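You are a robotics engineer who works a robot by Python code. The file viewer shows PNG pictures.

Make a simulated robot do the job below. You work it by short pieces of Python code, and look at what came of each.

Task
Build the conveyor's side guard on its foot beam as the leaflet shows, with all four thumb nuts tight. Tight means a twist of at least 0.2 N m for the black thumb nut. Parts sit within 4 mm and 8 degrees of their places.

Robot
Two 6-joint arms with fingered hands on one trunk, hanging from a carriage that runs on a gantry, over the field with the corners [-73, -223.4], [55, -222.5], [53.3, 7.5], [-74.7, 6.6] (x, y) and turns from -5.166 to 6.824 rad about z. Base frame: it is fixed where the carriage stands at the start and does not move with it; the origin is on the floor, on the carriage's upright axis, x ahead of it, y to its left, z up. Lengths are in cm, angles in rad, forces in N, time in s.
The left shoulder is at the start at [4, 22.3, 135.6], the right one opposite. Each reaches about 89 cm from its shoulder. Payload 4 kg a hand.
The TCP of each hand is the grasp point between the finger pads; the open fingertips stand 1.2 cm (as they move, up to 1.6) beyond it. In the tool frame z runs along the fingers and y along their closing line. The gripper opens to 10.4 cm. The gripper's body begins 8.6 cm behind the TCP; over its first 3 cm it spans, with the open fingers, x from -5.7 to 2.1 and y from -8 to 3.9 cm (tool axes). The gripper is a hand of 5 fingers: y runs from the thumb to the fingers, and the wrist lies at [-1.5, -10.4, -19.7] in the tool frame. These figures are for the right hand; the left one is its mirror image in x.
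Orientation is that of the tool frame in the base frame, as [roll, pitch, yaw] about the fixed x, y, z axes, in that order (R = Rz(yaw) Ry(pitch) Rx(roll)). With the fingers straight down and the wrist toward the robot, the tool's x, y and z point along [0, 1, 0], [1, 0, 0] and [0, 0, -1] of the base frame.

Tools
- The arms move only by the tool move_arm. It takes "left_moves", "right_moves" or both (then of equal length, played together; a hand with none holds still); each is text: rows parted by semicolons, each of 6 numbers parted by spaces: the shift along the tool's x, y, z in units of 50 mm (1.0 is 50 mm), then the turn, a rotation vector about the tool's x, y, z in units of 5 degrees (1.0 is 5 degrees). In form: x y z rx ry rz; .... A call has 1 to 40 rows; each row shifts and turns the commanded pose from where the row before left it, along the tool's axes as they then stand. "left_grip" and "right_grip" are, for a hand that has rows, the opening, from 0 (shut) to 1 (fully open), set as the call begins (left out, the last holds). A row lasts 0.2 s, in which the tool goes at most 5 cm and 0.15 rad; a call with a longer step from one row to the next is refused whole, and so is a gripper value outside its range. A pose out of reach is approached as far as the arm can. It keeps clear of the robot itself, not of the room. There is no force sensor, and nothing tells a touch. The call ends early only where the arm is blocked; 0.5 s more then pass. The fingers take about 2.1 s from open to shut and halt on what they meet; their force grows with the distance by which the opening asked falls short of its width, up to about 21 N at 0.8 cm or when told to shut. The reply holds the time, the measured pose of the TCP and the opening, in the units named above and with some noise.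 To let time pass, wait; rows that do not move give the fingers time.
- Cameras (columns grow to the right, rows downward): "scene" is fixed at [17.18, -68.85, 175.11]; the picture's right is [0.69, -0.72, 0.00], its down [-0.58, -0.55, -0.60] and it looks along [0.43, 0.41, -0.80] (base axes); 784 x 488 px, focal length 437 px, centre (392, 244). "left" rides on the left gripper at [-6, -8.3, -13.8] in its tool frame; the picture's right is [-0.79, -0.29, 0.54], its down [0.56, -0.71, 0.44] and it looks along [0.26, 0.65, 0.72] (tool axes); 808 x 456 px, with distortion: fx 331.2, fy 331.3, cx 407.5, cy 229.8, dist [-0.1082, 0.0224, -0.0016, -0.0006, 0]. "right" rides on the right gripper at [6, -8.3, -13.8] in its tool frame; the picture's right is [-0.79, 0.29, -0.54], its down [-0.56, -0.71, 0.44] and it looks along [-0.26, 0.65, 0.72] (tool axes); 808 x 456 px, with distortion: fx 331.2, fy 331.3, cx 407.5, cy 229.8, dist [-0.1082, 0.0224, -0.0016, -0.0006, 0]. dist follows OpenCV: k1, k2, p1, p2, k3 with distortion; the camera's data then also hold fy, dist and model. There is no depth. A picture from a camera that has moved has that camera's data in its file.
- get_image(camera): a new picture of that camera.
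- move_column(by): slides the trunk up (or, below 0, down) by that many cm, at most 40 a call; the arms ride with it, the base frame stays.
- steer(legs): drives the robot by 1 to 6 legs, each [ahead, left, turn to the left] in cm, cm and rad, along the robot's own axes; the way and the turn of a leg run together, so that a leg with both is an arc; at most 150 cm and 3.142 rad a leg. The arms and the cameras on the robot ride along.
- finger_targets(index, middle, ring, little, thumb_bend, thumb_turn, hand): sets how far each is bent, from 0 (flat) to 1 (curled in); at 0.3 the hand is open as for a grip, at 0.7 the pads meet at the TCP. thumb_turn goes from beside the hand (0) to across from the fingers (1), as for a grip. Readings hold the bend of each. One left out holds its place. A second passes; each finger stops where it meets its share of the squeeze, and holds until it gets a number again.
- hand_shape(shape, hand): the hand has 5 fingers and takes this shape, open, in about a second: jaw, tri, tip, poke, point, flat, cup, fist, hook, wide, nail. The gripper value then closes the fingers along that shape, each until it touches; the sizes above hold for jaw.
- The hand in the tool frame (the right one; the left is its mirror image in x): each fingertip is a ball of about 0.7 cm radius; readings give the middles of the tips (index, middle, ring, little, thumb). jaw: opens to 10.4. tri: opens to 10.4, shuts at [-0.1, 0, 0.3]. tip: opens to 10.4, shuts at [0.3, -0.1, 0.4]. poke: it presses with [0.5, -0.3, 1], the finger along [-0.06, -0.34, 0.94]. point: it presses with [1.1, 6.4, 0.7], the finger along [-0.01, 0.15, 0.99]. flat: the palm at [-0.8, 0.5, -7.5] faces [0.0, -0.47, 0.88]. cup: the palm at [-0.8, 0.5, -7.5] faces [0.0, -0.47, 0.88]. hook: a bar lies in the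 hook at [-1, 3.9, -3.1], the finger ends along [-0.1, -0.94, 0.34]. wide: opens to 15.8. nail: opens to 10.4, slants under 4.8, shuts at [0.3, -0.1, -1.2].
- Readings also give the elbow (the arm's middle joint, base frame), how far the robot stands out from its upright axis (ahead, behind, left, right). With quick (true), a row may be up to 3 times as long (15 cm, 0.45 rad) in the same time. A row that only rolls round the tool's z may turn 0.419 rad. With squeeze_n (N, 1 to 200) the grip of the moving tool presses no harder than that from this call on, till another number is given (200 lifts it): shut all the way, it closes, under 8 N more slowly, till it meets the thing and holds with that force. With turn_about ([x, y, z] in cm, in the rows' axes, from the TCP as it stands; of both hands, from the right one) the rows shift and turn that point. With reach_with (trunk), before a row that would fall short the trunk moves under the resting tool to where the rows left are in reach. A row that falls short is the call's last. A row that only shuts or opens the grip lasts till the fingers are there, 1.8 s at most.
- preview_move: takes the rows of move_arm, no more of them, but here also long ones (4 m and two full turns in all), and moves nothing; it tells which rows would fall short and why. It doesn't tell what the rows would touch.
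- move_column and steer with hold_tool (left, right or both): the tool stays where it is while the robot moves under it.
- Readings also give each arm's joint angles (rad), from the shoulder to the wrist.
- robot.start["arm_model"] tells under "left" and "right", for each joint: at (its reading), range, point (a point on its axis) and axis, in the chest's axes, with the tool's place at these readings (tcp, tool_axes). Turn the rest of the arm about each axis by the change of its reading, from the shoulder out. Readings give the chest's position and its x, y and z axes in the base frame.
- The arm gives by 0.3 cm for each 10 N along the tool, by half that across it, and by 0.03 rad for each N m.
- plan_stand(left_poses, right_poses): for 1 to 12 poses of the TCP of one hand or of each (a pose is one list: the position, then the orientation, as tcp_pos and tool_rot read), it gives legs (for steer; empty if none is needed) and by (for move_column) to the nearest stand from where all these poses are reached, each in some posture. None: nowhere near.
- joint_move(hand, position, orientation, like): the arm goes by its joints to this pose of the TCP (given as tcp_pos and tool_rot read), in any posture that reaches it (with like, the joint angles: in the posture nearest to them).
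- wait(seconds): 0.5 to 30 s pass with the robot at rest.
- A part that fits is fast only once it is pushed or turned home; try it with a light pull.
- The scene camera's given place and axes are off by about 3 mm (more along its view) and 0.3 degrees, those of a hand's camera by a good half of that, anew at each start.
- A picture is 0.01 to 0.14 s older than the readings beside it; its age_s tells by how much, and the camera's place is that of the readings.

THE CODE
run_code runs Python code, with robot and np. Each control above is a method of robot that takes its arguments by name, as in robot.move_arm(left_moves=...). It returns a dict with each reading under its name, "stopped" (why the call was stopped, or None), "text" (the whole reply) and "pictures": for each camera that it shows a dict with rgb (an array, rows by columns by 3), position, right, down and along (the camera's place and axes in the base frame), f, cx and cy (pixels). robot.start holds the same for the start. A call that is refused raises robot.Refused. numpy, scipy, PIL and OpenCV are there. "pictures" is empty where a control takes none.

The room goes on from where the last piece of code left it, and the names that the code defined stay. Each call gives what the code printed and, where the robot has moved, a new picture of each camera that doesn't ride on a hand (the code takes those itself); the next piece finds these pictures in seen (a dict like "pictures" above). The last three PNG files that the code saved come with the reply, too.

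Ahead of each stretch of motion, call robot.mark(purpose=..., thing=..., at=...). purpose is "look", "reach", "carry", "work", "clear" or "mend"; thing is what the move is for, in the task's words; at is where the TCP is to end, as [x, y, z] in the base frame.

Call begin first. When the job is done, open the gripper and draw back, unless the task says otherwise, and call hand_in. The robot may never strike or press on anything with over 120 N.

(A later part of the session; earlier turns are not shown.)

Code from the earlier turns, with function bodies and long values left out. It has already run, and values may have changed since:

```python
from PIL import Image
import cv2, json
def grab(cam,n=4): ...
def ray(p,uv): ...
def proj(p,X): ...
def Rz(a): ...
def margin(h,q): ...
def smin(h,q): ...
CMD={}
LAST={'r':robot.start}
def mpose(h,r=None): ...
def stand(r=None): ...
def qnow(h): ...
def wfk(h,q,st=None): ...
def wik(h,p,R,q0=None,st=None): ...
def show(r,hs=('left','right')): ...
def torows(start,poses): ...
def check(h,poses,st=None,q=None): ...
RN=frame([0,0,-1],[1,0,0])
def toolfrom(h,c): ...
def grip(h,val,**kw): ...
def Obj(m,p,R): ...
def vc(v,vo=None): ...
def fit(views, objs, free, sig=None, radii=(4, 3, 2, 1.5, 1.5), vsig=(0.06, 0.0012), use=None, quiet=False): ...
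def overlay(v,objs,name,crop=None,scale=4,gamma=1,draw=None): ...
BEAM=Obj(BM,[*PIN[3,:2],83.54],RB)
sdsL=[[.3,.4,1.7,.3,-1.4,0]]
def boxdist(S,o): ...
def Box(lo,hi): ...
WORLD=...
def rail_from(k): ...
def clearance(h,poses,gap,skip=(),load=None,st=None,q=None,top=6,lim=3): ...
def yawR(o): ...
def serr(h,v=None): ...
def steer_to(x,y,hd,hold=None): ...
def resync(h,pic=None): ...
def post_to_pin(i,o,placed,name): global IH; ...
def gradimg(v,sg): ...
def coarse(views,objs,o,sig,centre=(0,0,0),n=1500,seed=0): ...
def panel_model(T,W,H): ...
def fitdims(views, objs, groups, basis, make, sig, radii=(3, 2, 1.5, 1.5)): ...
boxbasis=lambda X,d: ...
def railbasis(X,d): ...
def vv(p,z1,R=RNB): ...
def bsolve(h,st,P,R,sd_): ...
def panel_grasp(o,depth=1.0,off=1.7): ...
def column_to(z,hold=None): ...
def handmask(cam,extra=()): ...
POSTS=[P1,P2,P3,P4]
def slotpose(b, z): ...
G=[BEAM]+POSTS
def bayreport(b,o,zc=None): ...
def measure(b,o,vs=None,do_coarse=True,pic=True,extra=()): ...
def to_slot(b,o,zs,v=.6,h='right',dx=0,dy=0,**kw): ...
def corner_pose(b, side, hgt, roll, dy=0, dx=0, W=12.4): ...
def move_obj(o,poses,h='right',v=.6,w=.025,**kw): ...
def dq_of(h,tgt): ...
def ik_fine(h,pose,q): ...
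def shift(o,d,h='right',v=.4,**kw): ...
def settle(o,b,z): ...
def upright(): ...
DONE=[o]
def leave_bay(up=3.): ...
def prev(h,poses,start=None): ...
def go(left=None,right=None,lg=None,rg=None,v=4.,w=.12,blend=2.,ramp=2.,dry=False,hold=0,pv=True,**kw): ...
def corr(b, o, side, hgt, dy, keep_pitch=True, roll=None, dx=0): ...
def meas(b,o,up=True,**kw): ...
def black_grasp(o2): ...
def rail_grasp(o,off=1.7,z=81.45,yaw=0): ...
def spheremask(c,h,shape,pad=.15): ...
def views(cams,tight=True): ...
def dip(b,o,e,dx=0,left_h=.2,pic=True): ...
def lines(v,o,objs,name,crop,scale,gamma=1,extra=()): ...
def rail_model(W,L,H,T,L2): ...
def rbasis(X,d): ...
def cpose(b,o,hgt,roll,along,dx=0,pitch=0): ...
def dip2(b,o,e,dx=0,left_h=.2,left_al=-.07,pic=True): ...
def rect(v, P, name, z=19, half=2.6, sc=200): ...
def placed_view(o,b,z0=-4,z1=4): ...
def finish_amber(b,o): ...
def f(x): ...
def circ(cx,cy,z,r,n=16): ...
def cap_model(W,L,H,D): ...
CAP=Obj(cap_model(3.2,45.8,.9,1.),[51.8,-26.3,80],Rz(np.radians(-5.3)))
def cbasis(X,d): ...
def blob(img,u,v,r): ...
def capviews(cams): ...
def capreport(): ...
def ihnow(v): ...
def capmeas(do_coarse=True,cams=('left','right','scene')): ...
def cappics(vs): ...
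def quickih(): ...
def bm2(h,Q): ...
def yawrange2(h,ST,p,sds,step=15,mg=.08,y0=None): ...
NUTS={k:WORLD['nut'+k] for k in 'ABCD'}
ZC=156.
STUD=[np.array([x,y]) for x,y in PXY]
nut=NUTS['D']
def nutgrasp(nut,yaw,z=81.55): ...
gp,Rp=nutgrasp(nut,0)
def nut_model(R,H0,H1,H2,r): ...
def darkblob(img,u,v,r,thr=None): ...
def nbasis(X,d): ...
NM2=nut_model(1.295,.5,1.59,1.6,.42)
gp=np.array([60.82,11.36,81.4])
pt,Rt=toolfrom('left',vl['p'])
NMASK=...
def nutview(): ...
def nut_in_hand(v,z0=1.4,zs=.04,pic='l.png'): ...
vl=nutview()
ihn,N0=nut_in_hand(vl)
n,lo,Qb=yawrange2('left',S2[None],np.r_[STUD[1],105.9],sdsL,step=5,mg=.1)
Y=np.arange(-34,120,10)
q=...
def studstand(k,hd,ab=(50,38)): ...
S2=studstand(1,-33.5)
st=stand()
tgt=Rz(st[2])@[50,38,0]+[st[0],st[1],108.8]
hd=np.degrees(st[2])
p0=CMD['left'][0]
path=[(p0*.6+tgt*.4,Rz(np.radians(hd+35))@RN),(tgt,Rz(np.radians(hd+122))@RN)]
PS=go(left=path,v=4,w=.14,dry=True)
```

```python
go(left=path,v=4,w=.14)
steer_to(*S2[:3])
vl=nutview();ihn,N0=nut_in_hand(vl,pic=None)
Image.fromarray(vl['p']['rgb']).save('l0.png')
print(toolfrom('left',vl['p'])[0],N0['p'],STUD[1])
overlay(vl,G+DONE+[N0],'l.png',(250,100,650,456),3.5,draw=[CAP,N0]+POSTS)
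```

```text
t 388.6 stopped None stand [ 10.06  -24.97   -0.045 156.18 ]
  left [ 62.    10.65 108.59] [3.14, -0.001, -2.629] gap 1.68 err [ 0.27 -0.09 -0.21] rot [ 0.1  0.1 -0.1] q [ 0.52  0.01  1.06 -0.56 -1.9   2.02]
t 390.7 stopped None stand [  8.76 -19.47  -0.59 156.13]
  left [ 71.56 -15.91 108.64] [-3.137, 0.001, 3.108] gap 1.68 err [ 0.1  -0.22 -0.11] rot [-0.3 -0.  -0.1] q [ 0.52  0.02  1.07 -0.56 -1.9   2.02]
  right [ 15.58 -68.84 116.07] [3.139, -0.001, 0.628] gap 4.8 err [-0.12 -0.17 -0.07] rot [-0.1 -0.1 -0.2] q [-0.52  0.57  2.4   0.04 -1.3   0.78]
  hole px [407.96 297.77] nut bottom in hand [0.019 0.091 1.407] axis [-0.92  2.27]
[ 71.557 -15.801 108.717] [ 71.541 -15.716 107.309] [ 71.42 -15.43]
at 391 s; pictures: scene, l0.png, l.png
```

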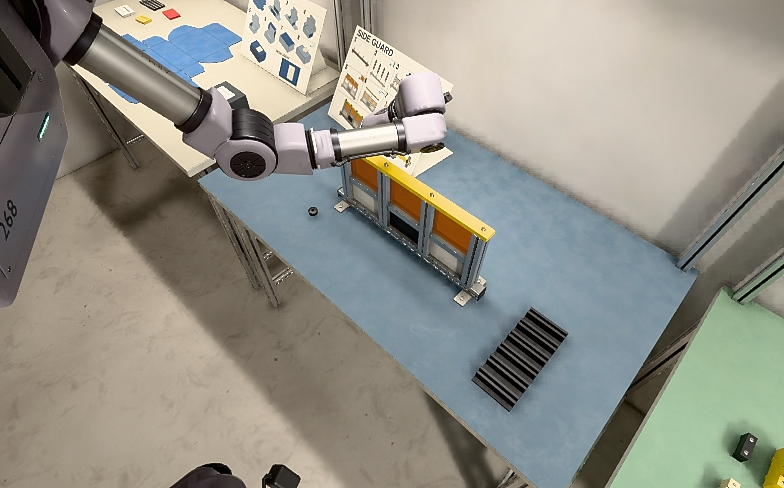

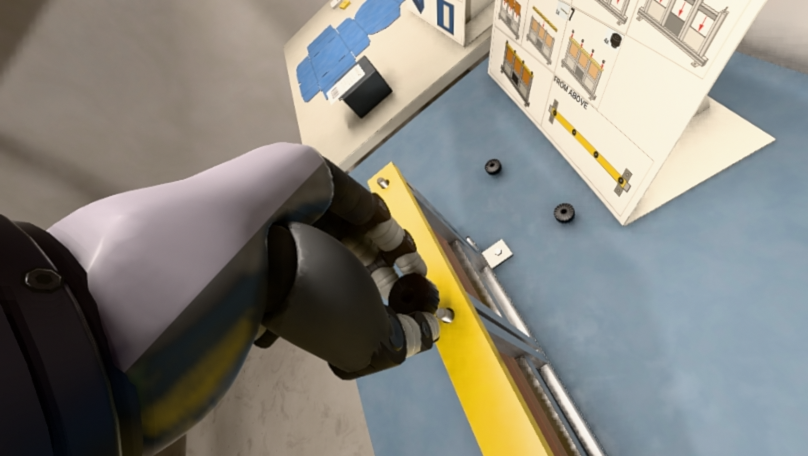

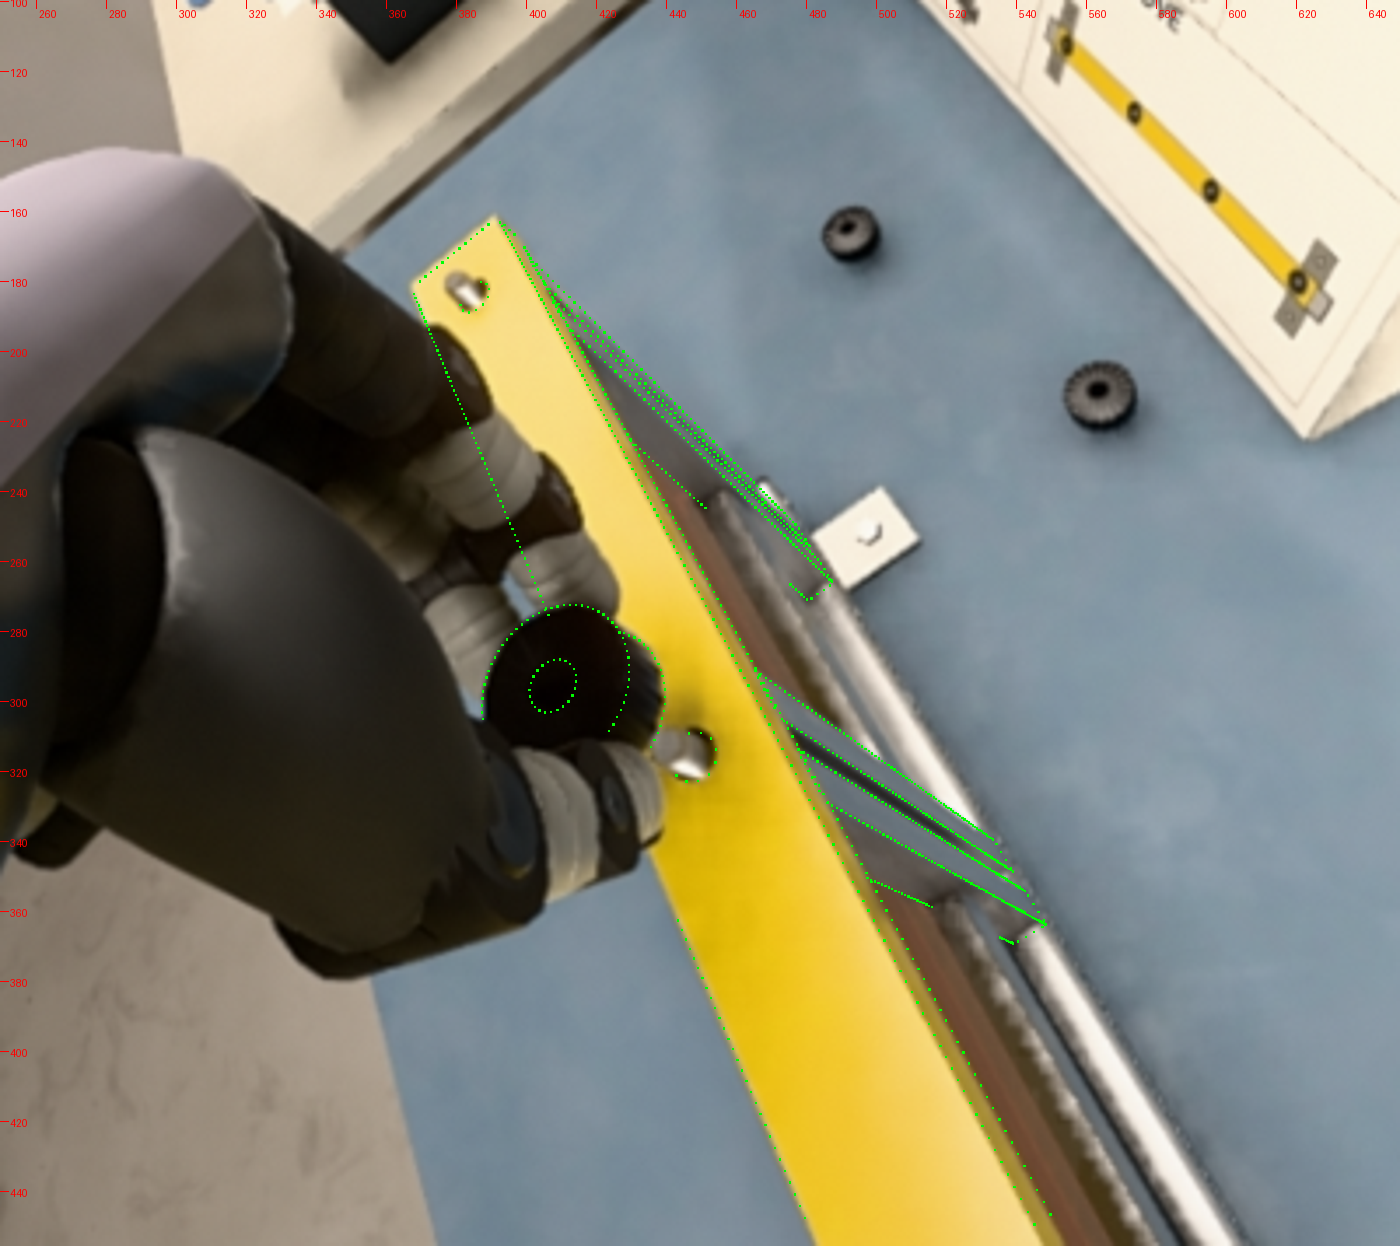

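```python
ZTIP=104.57
LMASK=np.array([[0,210],[50,230],[110,185],[215,165],[280,138],[320,148],[350,175],[384,195],[394,218],[412,232],[420,254],[429,266],[430,280],[442,290],[442,345],[408,362],[345,384],[325,365],[275,345],[245,370],[235,410],[170,456],[0,456]],np.int32)
def guardview():
    v=views(('left',),tight=False)[0];v['mask']=np.maximum(handmask('left',()),cv2.fillPoly(np.zeros_like(v['mask']),[LMASK],1));return v
def camfit(v,extra=()):
    upright();objs=G+DONE+list(extra)
    fit([v],objs,[],use=[CAP,BEAM]+POSTS,radii=(4,3,2,1.5,1.2),vsig=(.12,.0015),quiet=True)
    c0=vc(v,np.zeros(6));c1=vc(v)
    B0=np.c_[c0['right'],c0['down'],c0['along']];B1=np.c_[c1['right'],c1['down'],c1['along']];dR=B1@np.linalg.inv(B0)
    pt,Rt=toolfrom('left',v['p']);return c1['position']+dR@(pt-c0['position']),dR@Rt
def nutmeas(k,pic=True):
    global ihn
    v=guardview();w=dict(v,mask=cv2.fillPoly(np.zeros_like(v['mask']),[NMASK],1),vo=np.zeros(6))
    pt,Rt=toolfrom('left',v['p']);N=Obj(NM2,pt+Rt@ihn[0],Rt@ihn[1])
    fit([w],[N],[N],sig=[[.1,.1,.02,.015,.015,.001]],radii=(2,1.5,1.2),vsig=(.001,.00001),quiet=True)
    ih=(Rt.T@(N['p']-pt),Rt.T@N['R'])
    pt2,Rt2=camfit(v);N=Obj(NM2,pt2+Rt2@ih[0],Rt2@ih[1]);e=N['p']-np.r_[STUD[k],ZTIP]
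    print('  in hand',ih[0].round(3),np.degrees(ih[1][:2,2]).round(1),'tcp',pt2.round(2),'cam-only',pt.round(2),'cmd',CMD['left'][0].round(2),'\n  nut bottom vs stud tip',e.round(3),'lean',np.degrees(N['R'][:2,2]).round(1))
    if pic:
        ST_=Obj(dict(E=circ(0,0,0,.32,12),B=[]),np.r_[STUD[k],ZTIP],np.eye(3));v2=dict(v,mask=w['mask'])
        overlay(v2,[CAP,N,ST_],'l.png',(360,240,490,360),9,gamma=.55)
    return v,N,e
v,N,e=nutmeas(1)
p,R=CMD['left']
go(left=[(p+[-e[0],-e[1],-1.],R),(p+[-e[0],-e[1],.4-e[2]],R)],v=.8,blend=.3)
v,N,e=nutmeas(1)
```

```text
in hand [0.021 0.092 1.409] [-1.   2.4] tcp [ 71.58 -15.87 108.75] cam-only [ 71.56 -15.8  108.72] cmd [ 71.46 -15.69 108.75] 
  nut bottom vs stud tip [ 0.147 -0.356  2.772] lean [1.  2.7]
t 392.2 stopped None stand [  8.75 -19.46  -0.59 156.13]
  left [ 71.46 -15.52 106.37] [-3.137, 0.001, 3.108] gap 1.68 err [ 0.15 -0.19 -0.01] rot [-0.3 -0.  -0.1] q [ 0.51  0.02  1.01 -0.55 -1.84  2.06]
  in hand [0.004 0.077 1.407] [-0.9  2.2] tcp [ 71.48 -15.64 106.37] cam-only [ 71.41 -15.57 106.41] cmd [ 71.31 -15.33 106.38] 
  nut bottom vs stud tip [ 0.055 -0.137  0.388] lean [1.  2.5]
at 392 s; pictures: scene, l.png
```

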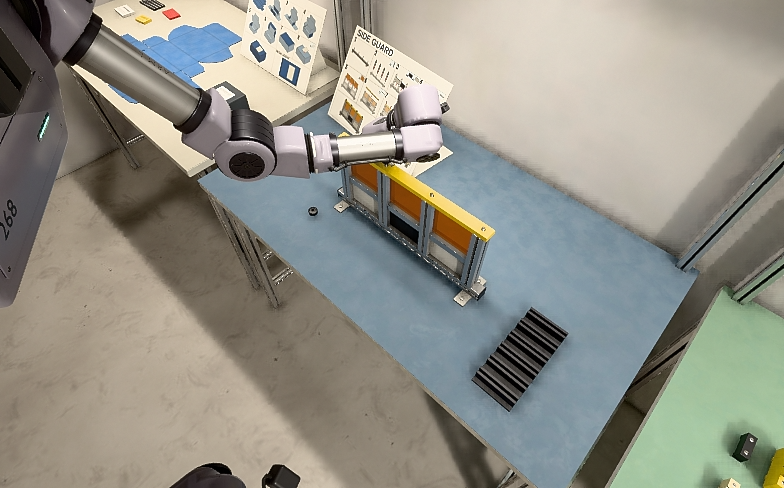

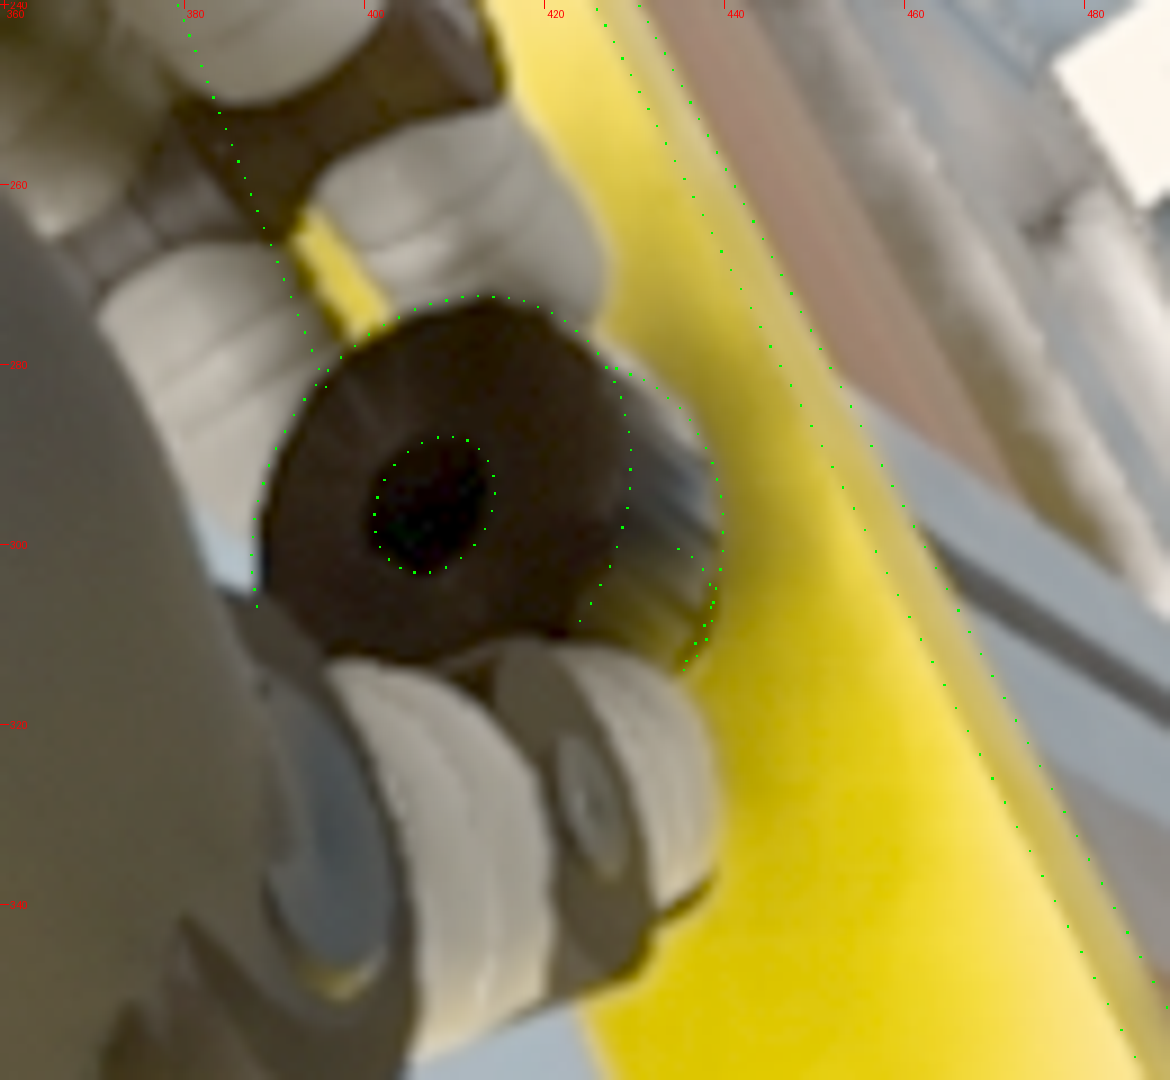

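```python
p,R=CMD['left']
go(left=[(p+[-e[0],-e[1],-.27],R)],v=.3)
v,N,e=nutmeas(1,False)
if np.hypot(e[0],e[1])<.09:
    p,R=CMD['left']
    go(left=[(p+[-e[0]*.5,-e[1]*.5,-e[2]-.3],R)],v=.2)
    v,N,e=nutmeas(1)
print(LAST['r']['left_fingertips'])
```

```text
t 393.1 stopped None stand [  8.76 -19.47  -0.59 156.13]
  left [ 71.52 -15.46 106.06] [-3.137, 0.001, 3.108] gap 1.68 err [ 0.27 -0.26 -0.05] rot [-0.3 -0.  -0.1] q [ 0.5   0.02  1.01 -0.54 -1.83  2.06]
  in hand [0.018 0.081 1.408] [-0.9  2.3] tcp [ 71.36 -15.42 106.03] cam-only [ 71.49 -15.42 106.01] cmd [ 71.25 -15.2  106.11] 
  nut bottom vs stud tip [-0.075  0.08   0.047] lean [0.9 2.6]
[[-0.74, 1.67, 0.31], [1.0, 1.36, 0.45], [2.69, -0.41, -6.48], [4.33, -0.7, -7.08], [0.05, -1.62, 0.21]]
at 393 s; pictures: scene
```

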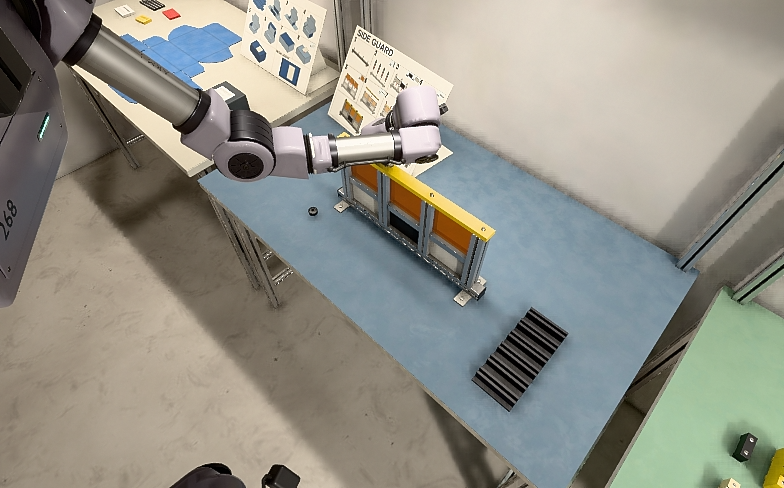

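```python
def camfit(v,extra=(),vsig=(.15,.003),quiet=True):
    upright();objs=G+DONE+list(extra)
    fit([v],objs,[],use=[CAP,BEAM]+POSTS,radii=(4,3,2,1.5,1.2),vsig=vsig,quiet=quiet)
    c0=vc(v,np.zeros(6));c1=vc(v)
    B0=np.c_[c0['right'],c0['down'],c0['along']];B1=np.c_[c1['right'],c1['down'],c1['along']];dR=B1@np.linalg.inv(B0)
    pt,Rt=toolfrom('left',v['p']);return c1['position']+dR@(pt-c0['position']),dR@Rt
for vs_ in[(.05,.001),(.12,.0015),(.3,.003),(1,.01)]:
    v['vo'][:]=0;print(vs_,camfit(v,vsig=vs_,quiet=False)[0].round(3))
overlay(v,G+DONE,'l.png',(330,110,640,456),4,draw=[CAP,BEAM]+POSTS)
```

```text
fit [('l', 265, 0.13), ('l', 37, 0.18), ('l', 252, 0.41), ('l', 308, 0.25)]
  vo [[-0.12, 0.06, 0.01, 0.01, -0.01, 0.02]]
(0.05, 0.001) [ 71.365 -15.422 106.035]
fit [('l', 265, 0.14), ('l', 37, 0.2), ('l', 251, 0.44), ('l', 306, 0.23)]
  vo [[-0.13, 0.07, 0.01, 0.0, -0.06, 0.05]]
(0.12, 0.0015) [ 71.359 -15.423 106.025]
fit [('l', 265, 0.14), ('l', 37, 0.19), ('l', 250, 0.44), ('l', 308, 0.23)]
  vo [[-0.15, 0.07, 0.01, 0.02, -0.09, 0.07]]
(0.3, 0.003) [ 71.357 -15.426 106.025]
fit [('l', 265, 0.14), ('l', 37, 0.21), ('l', 251, 0.43), ('l', 307, 0.23)]
  vo [[-0.15, 0.07, 0.01, 0.02, -0.11, 0.08]]
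(1, 0.01) [ 71.356 -15.426 106.027]
at 393 s; pictures: l.png
```

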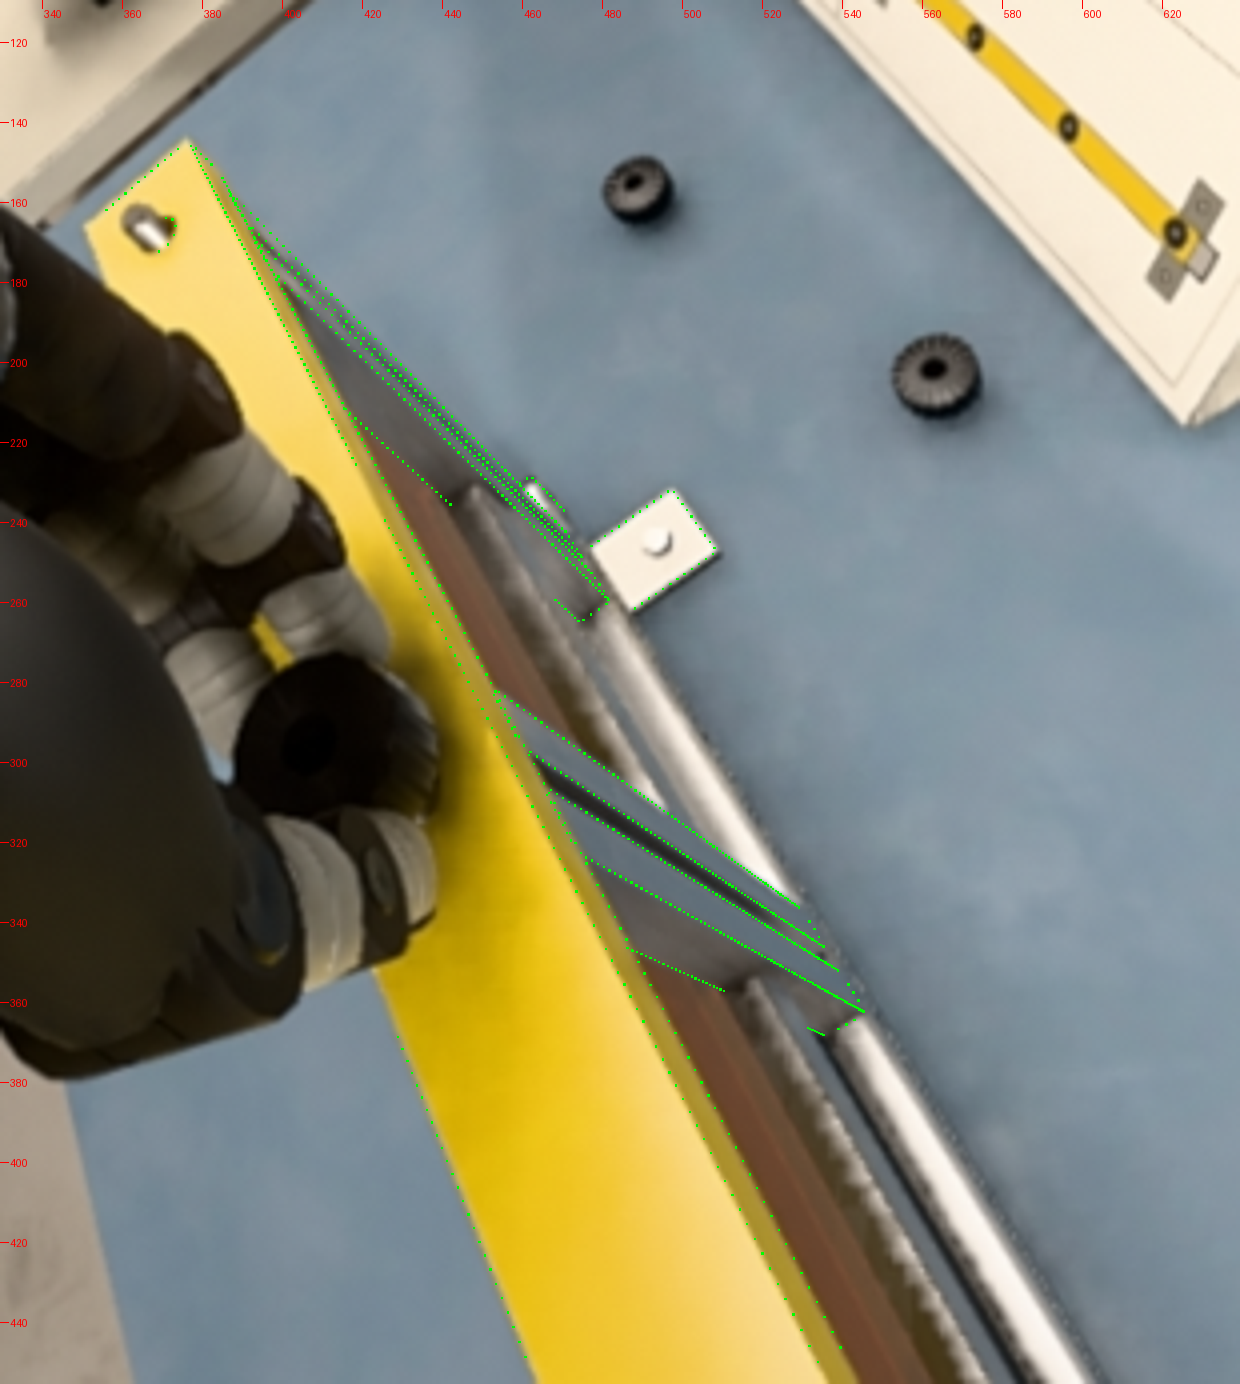

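```python
p,R=CMD['left']
go(left=[(p+[.055,-.09,-.05],R),(p+[.055,-.09,-.36],R)],v=.15,blend=.05)
v,N,e=nutmeas(1)
print(LAST['r']['left_fingertips'])
```

```text
t 394.2 stopped None stand [  8.76 -19.46  -0.59 156.14]
  left [ 71.45 -15.46 105.81] [-3.139, 0.001, 3.108] gap 1.68 err [ 0.14 -0.17  0.06] rot [-0.2 -0.1 -0.1] q [ 0.51  0.02  0.99 -0.54 -1.83  2.06]
  in hand [0.051 0.081 1.406] [-1.2  2.2] tcp [ 71.42 -15.5  105.9 ] cam-only [ 71.45 -15.42 105.74] cmd [ 71.31 -15.29 105.75] 
  nut bottom vs stud tip [-0.046  0.007 -0.074] lean [1.  2.3]
[[-0.74, 1.67, 0.31], [1.0, 1.36, 0.45], [2.69, -0.41, -6.48], [4.33, -0.7, -7.08], [0.12, -1.79, 0.19]]
at 394 s; pictures: scene, l.png
```

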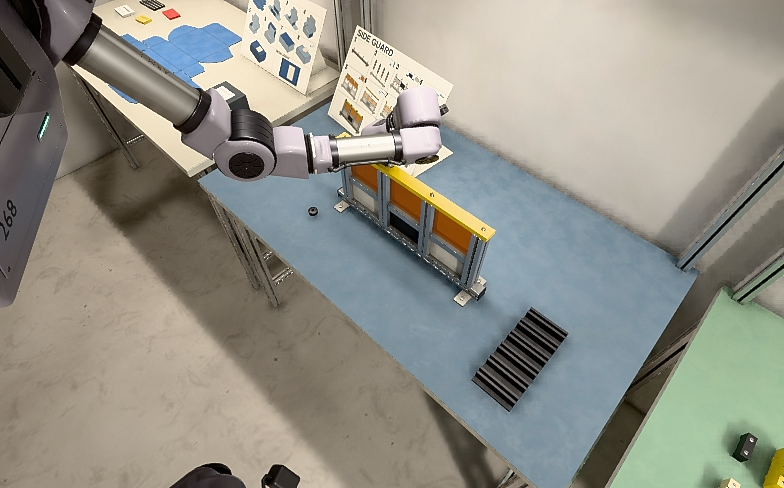

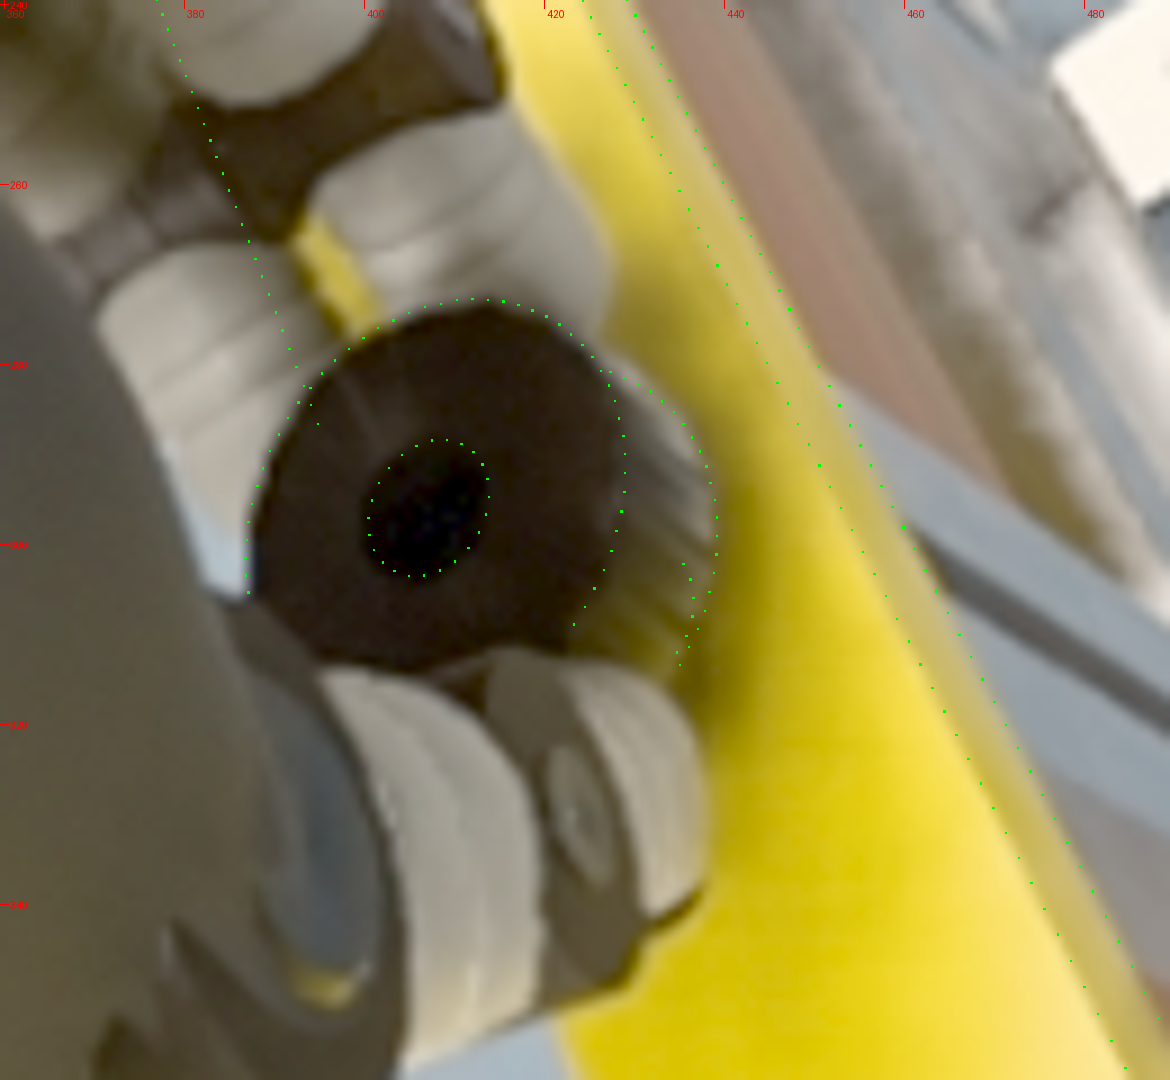

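```python
def yawof(R): return np.degrees(np.arctan2((R@RN.T)[1,0],(R@RN.T)[0,0]))
def turnposes(start,dyaw,dz=0,piv=(.05,.08),w=.14,ramp=2,dxy=(0,0)):
    p,R=start;a=np.radians(dyaw);n=int(np.ceil(abs(a)/w+ramp));s=np.minimum(np.minimum(np.arange(n)+.7,n-np.arange(n)-.3)/ (ramp+.001),1);s=np.cumsum(s)/s.sum()
    while np.abs(np.diff(np.r_[0,s])*a).max()>w: 
        n+=1;s=np.minimum(np.minimum(np.arange(n)+.7,n-np.arange(n)-.3)/(ramp+.001),1);s=np.cumsum(s)/s.sum()
    c=p+R@[piv[0],piv[1],0]
    return [(c+Rz(a*t)@(p-c)+np.array([dxy[0],dxy[1],dz])*t,Rz(a*t)@R) for t in s]
def play(PS,h='left',g=None,**kw):
    ok,msg,q=check(h,PS)
    if not ok: raise Exception(msg)
    r=robot.preview_move(**{h+'_moves':torows(CMD[h],PS)})
    if 'every row is in reach' not in r['text']: print(r['text']);raise Exception('preview')
    if g is not None: kw[h+'_grip']=g
    r=robot.move_arm(**{h+'_moves':torows(CMD[h],PS)},**kw);LAST['r']=r;CMD[h]=PS[-1];show(r,[h])
    if r['stopped'] or np.linalg.norm(mpose(h)[0]-CMD[h][0])>1: print(r['text']);raise Exception('short')
    return r
robot.mark(purpose='work',thing='black thumb nut',at=[71.4,-15.4,105.3])
print(yawof(CMD['left'][1]))
play(turnposes(CMD['left'],-95,-.05,w=.12))
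v,N,e=nutmeas(1);print(LAST['r']['left_fingertips'])
```

```text
88.22094420375194
t 397.8 stopped None stand [  8.76 -19.46  -0.59 156.13]
  left [ 71.3  -15.38 105.77] [3.14, 0.0, 1.448] gap 1.72 err [ 0.12 -0.13  0.07] rot [-0.  -0.1 -0.3] q [ 0.05  0.18  1.65 -0.13 -1.13  0.53]
  in hand [0.03  0.076 1.408] [-1.   2.1] tcp [ 71.29 -15.47 105.72] cam-only [ 71.28 -15.47 105.81] cmd [ 71.18 -15.25 105.7 ] 
  nut bottom vs stud tip [-0.045 -0.02  -0.258] lean [ 1.7 -1.4]
[[-0.74, 1.67, 0.31], [1.04, 1.39, 0.28], [2.69, -0.41, -6.48], [4.33, -0.7, -7.08], [-0.04, -1.7, 0.35]]
at 398 s; pictures: scene, l.png
```

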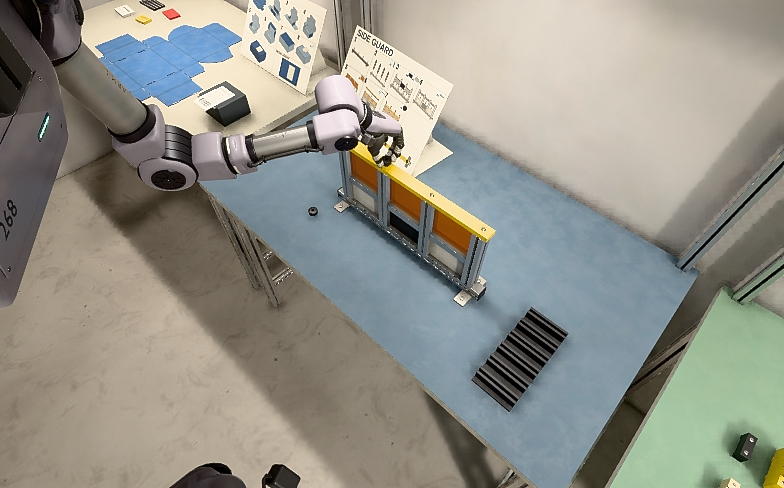

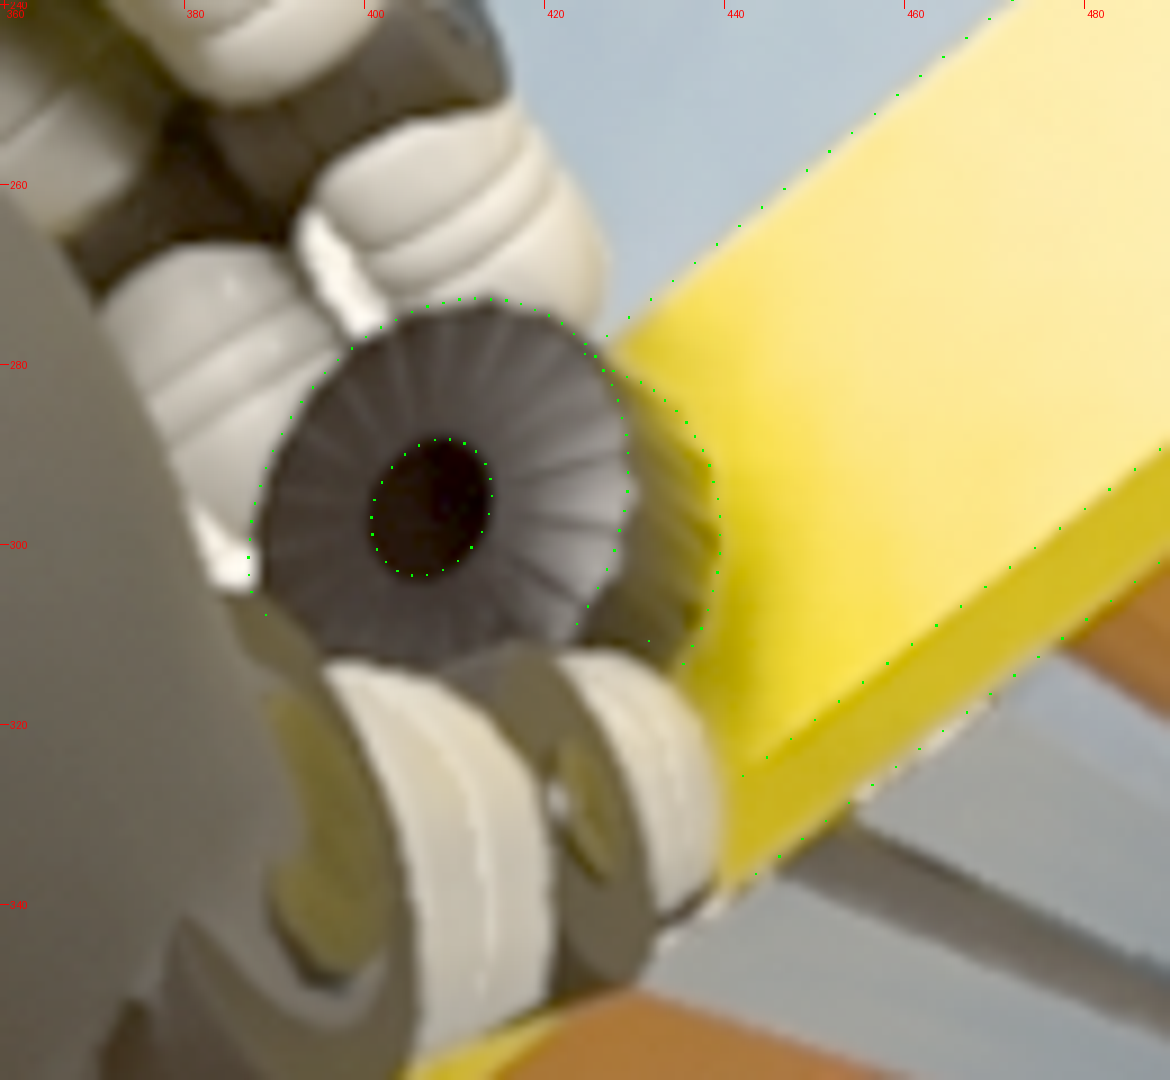

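```python
play(turnposes(CMD['left'],-134,-.14,w=.13,piv=(.04,.08)))
v,N,e=nutmeas(1);print(LAST['r']['left_fingertips'])
vsc=views(('scene',))[0];u,w_=np.ravel(proj(vc(vsc),np.r_[STUD[1],105])).astype(int);vsc['mask'][:]=0
overlay(vsc,[CAP,N],'s.png',(u-22,w_-22,u+22,w_+22),22,gamma=.7)
```

```text
t 402.1 stopped None stand [  8.78 -19.47  -0.59 156.13]
  left [ 71.43 -15.38 105.77] [3.132, -0.001, -0.888] gap 1.69 err [ 0.13 -0.25  0.21] rot [-0.4  0.4 -0.1] q [ 0.65  0.37  0.85  0.87 -1.86 -2.03]
  in hand [0.03  0.083 1.407] [-0.9  2.1] tcp [ 71.48 -15.46 105.79] cam-only [ 71.53 -15.31 105.68] cmd [ 71.3  -15.13 105.56] 
  nut bottom vs stud tip [ 0.005 -0.117 -0.184] lean [-1.9 -0.4]
[[-0.74, 1.67, 0.31], [0.97, 1.22, 0.36], [2.69, -0.41, -6.48], [4.33, -0.7, -7.08], [-0.04, -1.7, 0.35]]
at 402 s; pictures: scene, l.png, s.png
```

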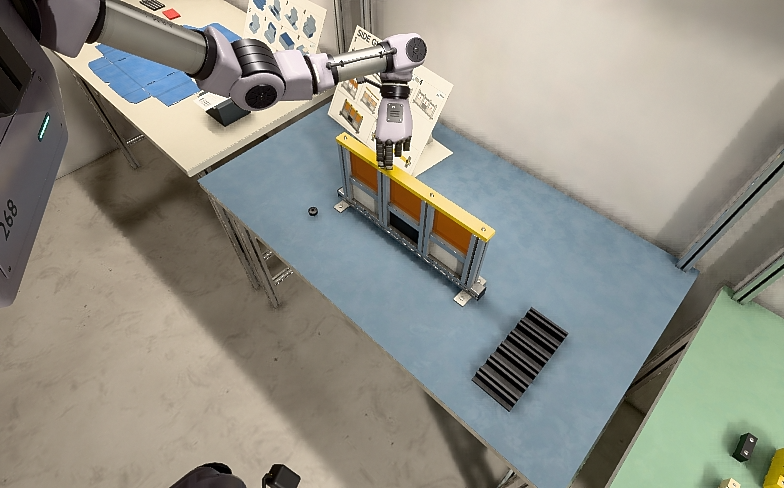

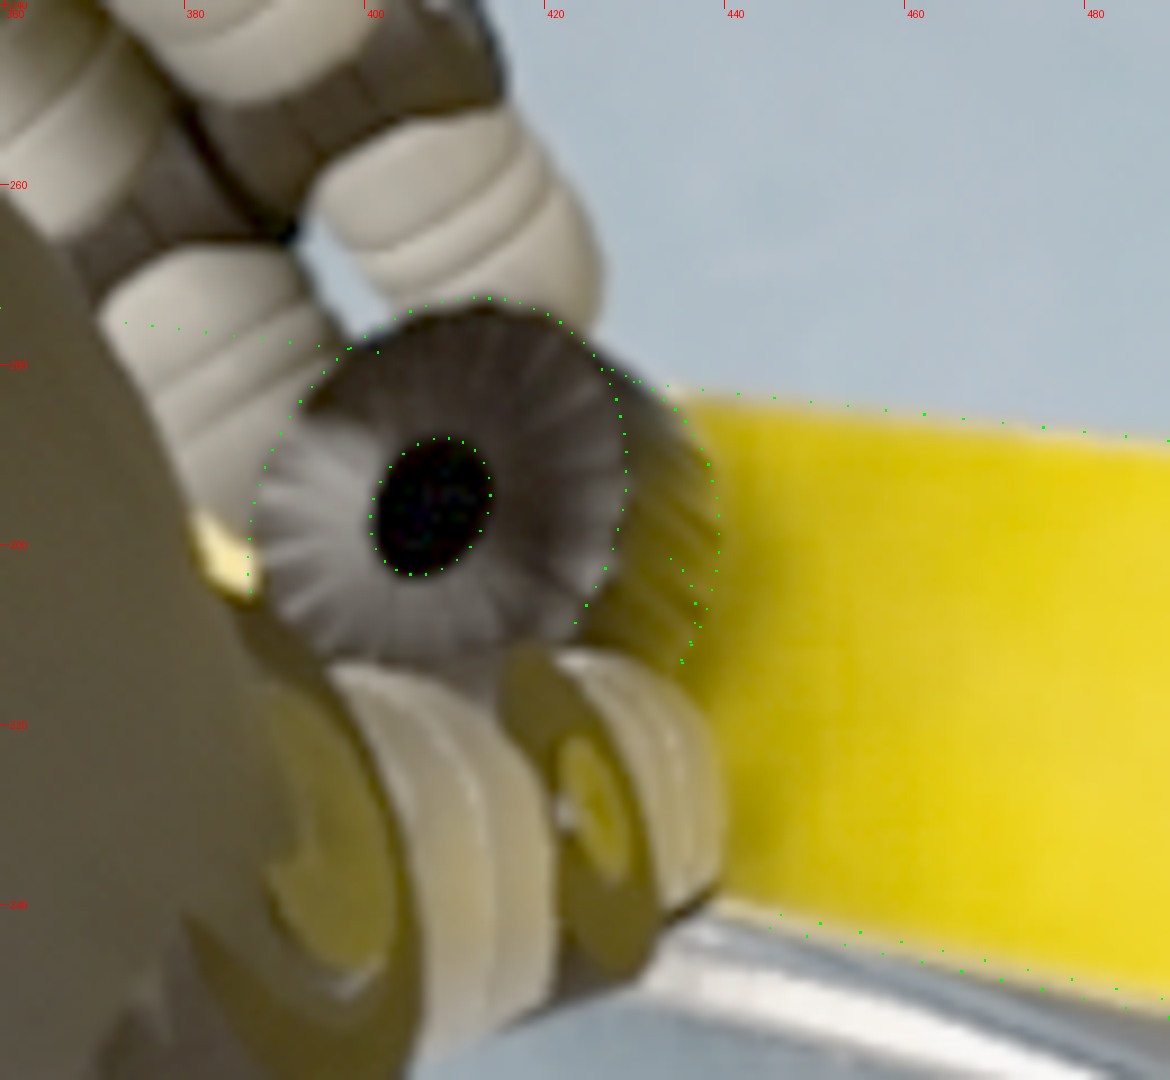

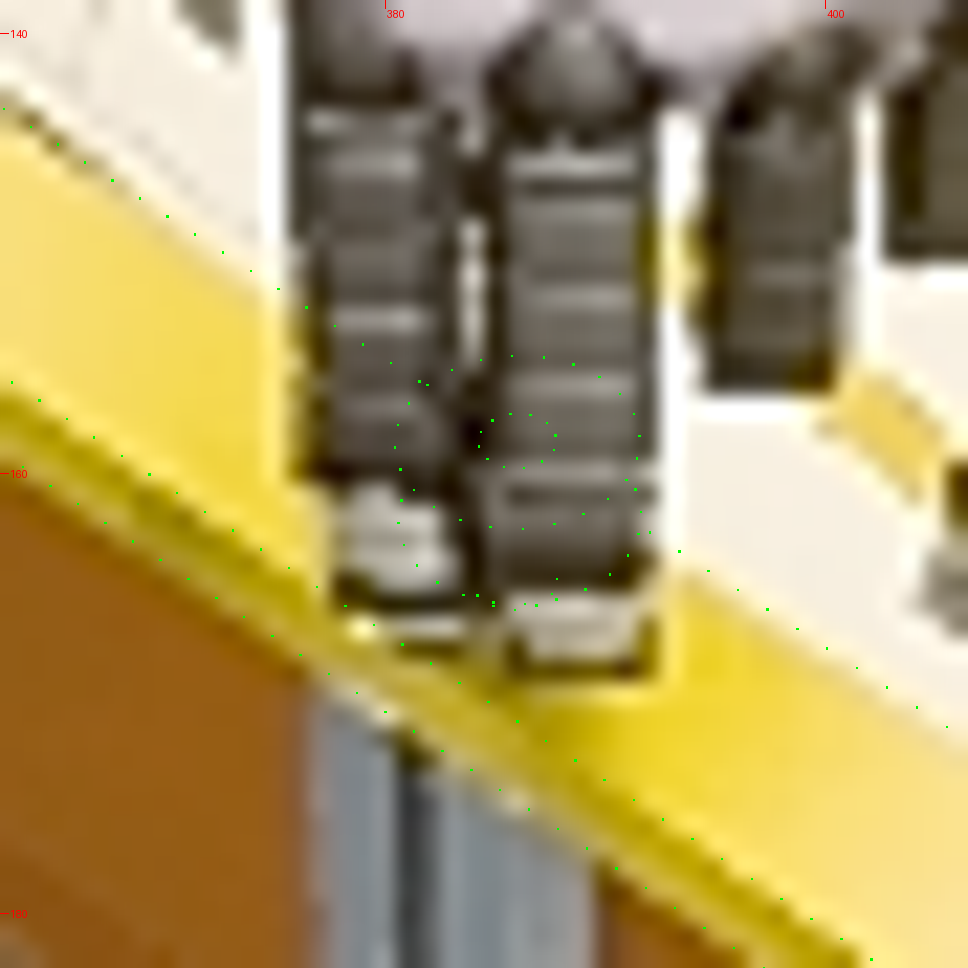

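```python
def tcpavg(n=6):
    P=[toolfrom('left',grab('left',1))[0] for i in range(n)];return np.mean(P,0),np.std(P,0)
print(tcpavg(),qnow('left'),wfk('left',qnow('left'))[0])
p,R=CMD['left']
go(left=[(p+[0,0,.5],R)],v=.2)
print(tcpavg(),qnow('left'),wfk('left',qnow('left'))[0])
v,N,e=nutmeas(1)
```

```text
(array([ 71.532, -15.308, 105.683]), array([0., 0., 0.])) [ 0.654  0.37   0.853  0.869 -1.862 -2.028] [ 71.443 -15.352 105.672]
t 403.3 stopped None stand [  8.74 -19.46  -0.59 156.12]
  left [ 71.41 -15.46 105.79] [3.137, 0.001, -0.883] gap 1.68 err [ 0.11 -0.33 -0.27] rot [-0.1  0.2  0.2] q [ 0.65  0.37  0.87  0.87 -1.87 -2.02]
(array([ 71.414, -15.399, 105.725]), array([0., 0., 0.])) [ 0.649  0.37   0.867  0.869 -1.866 -2.018] [ 71.381 -15.354 105.788]
  in hand [-0.001  0.027  1.409] [-0.9  2.2] tcp [ 71.43 -15.5  105.63] cam-only [ 71.41 -15.4  105.72] cmd [ 71.3  -15.13 106.06] 
  nut bottom vs stud tip [-0.018 -0.09  -0.351] lean [-2.  -0.6]
at 403 s; pictures: scene, l.png
```

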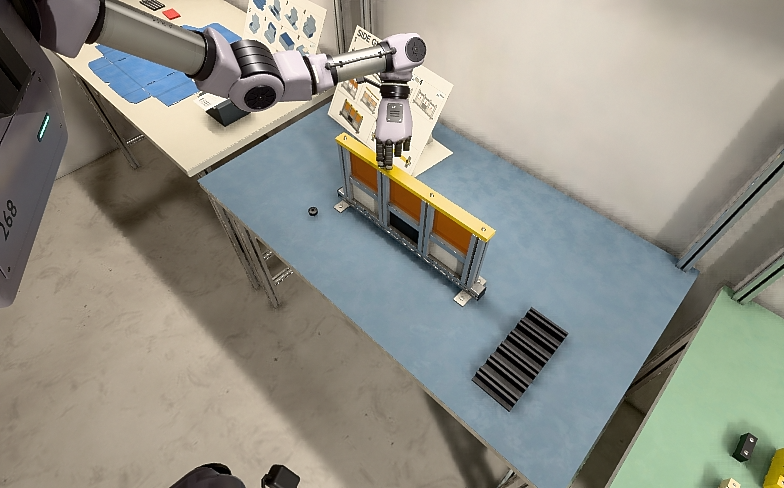

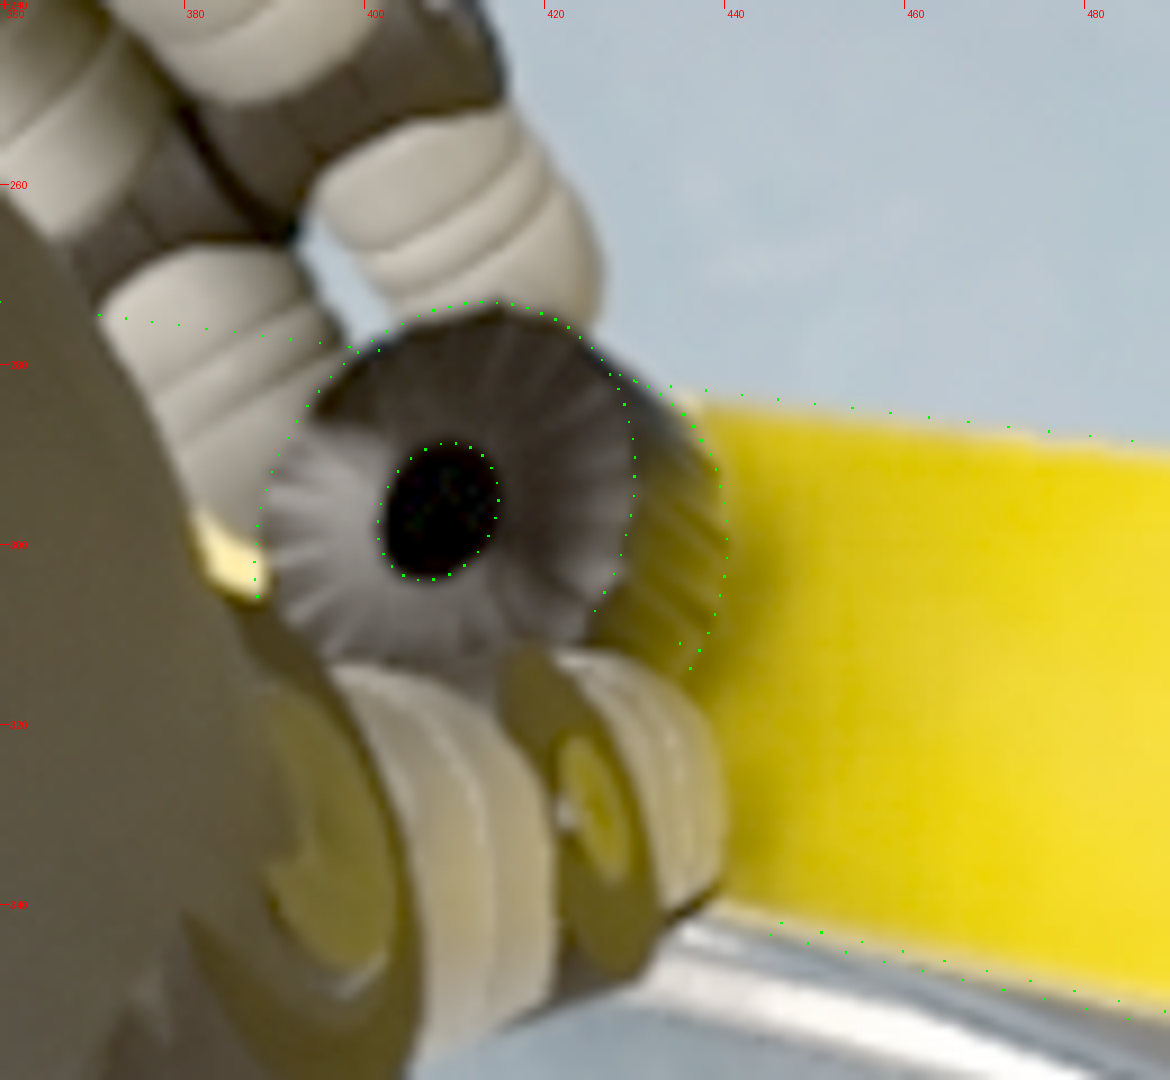

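```python
def strokerange(p,q0,y0,st=None,mg=.055,sm=.13):
    out=[]
    for d in(1,-1):
        q=q0.copy();y=y0
        while abs(y-y0)<400:
            q2,ok=wik('left',p,Rz(np.radians(y+2*d))@RN,q,st)
            if not ok or margin('left',q2)<mg or smin('left',q2)<sm or q2[1]<-.15: break
            q=q2;y+=2*d
        out.append((y,q.round(2)))
    return out
AX=np.array([71.29,-15.24,105.5])
print(strokerange(AX,qnow('left'),yawof(CMD['left'][1])))
def rollposes(start,y1,w,p1=None,ramp=(.05,.11,.14)):
    # pure roll about the TCP; a small shift rides on the first slow rows
    p,R=start;y0=yawof(R);a=np.radians(y1-y0) if abs(y1-y0)<1e3 else 0
    return p,R,a
def roll(start,dyaw,w,p1=None):
    p,R=start;a=np.radians(abs(dyaw));up=[x for x in(.06,.14,.22,.3) if x<w-.02];rest=a-2*sum(up)
    if rest<=0: up=[];rest=a;w=min(w,.1)
    n=int(np.ceil(rest/w));s=np.cumsum(up+[rest/n]*n+up[::-1])*np.sign(dyaw);p1=p if p1 is None else np.array(p1,float)
    return [(p,R)]+[((p+p1)/2 if i==0 else p1,Rz(t)@R) for i,t in enumerate(s)]
YAW=yawof(CMD['left'][1]);print(YAW)
PS=roll(CMD['left'],108-YAW,.3,AX);print(len(PS),check('left',PS)[1]);prev('left',PS);clearance('left',PS,3.5,lim=3)
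PS2=roll(PS[-1],-258,.2);print(len(PS2))
```

```text
[(np.float64(121.22094420375191), array([ 0.71,  0.07,  0.67, -0.26, -1.95,  2.62])), (np.float64(-150.7790557962481), array([ 0.73,  0.33,  0.73,  0.75, -1.9 , -2.22]))]
-140.7790557962481
19 n 19 margin 0.09 smin 0.19 dq 0.34 q [ 0.63  0.05  0.8  -0.39 -1.92  2.4 ]
  preview: every row is in reach
left fingertips at the last pose, as now bent (base frame): [[71.6, -13.8, 105.1], [70.1, -14.6, 105.1], [69.0, -16.7, 112.0], [67.6, -17.4, 112.6], [72.0, -17.1, 105.2]]
  clearance: [('cap', 'tip', 0.5, 2), ('post2', 'tip', 1.3, 18), ('up1', 'tip', 1.8, 14), ('up2', 'tip', 1.8, 3)]
26
at 403 s; pictures: scene
```

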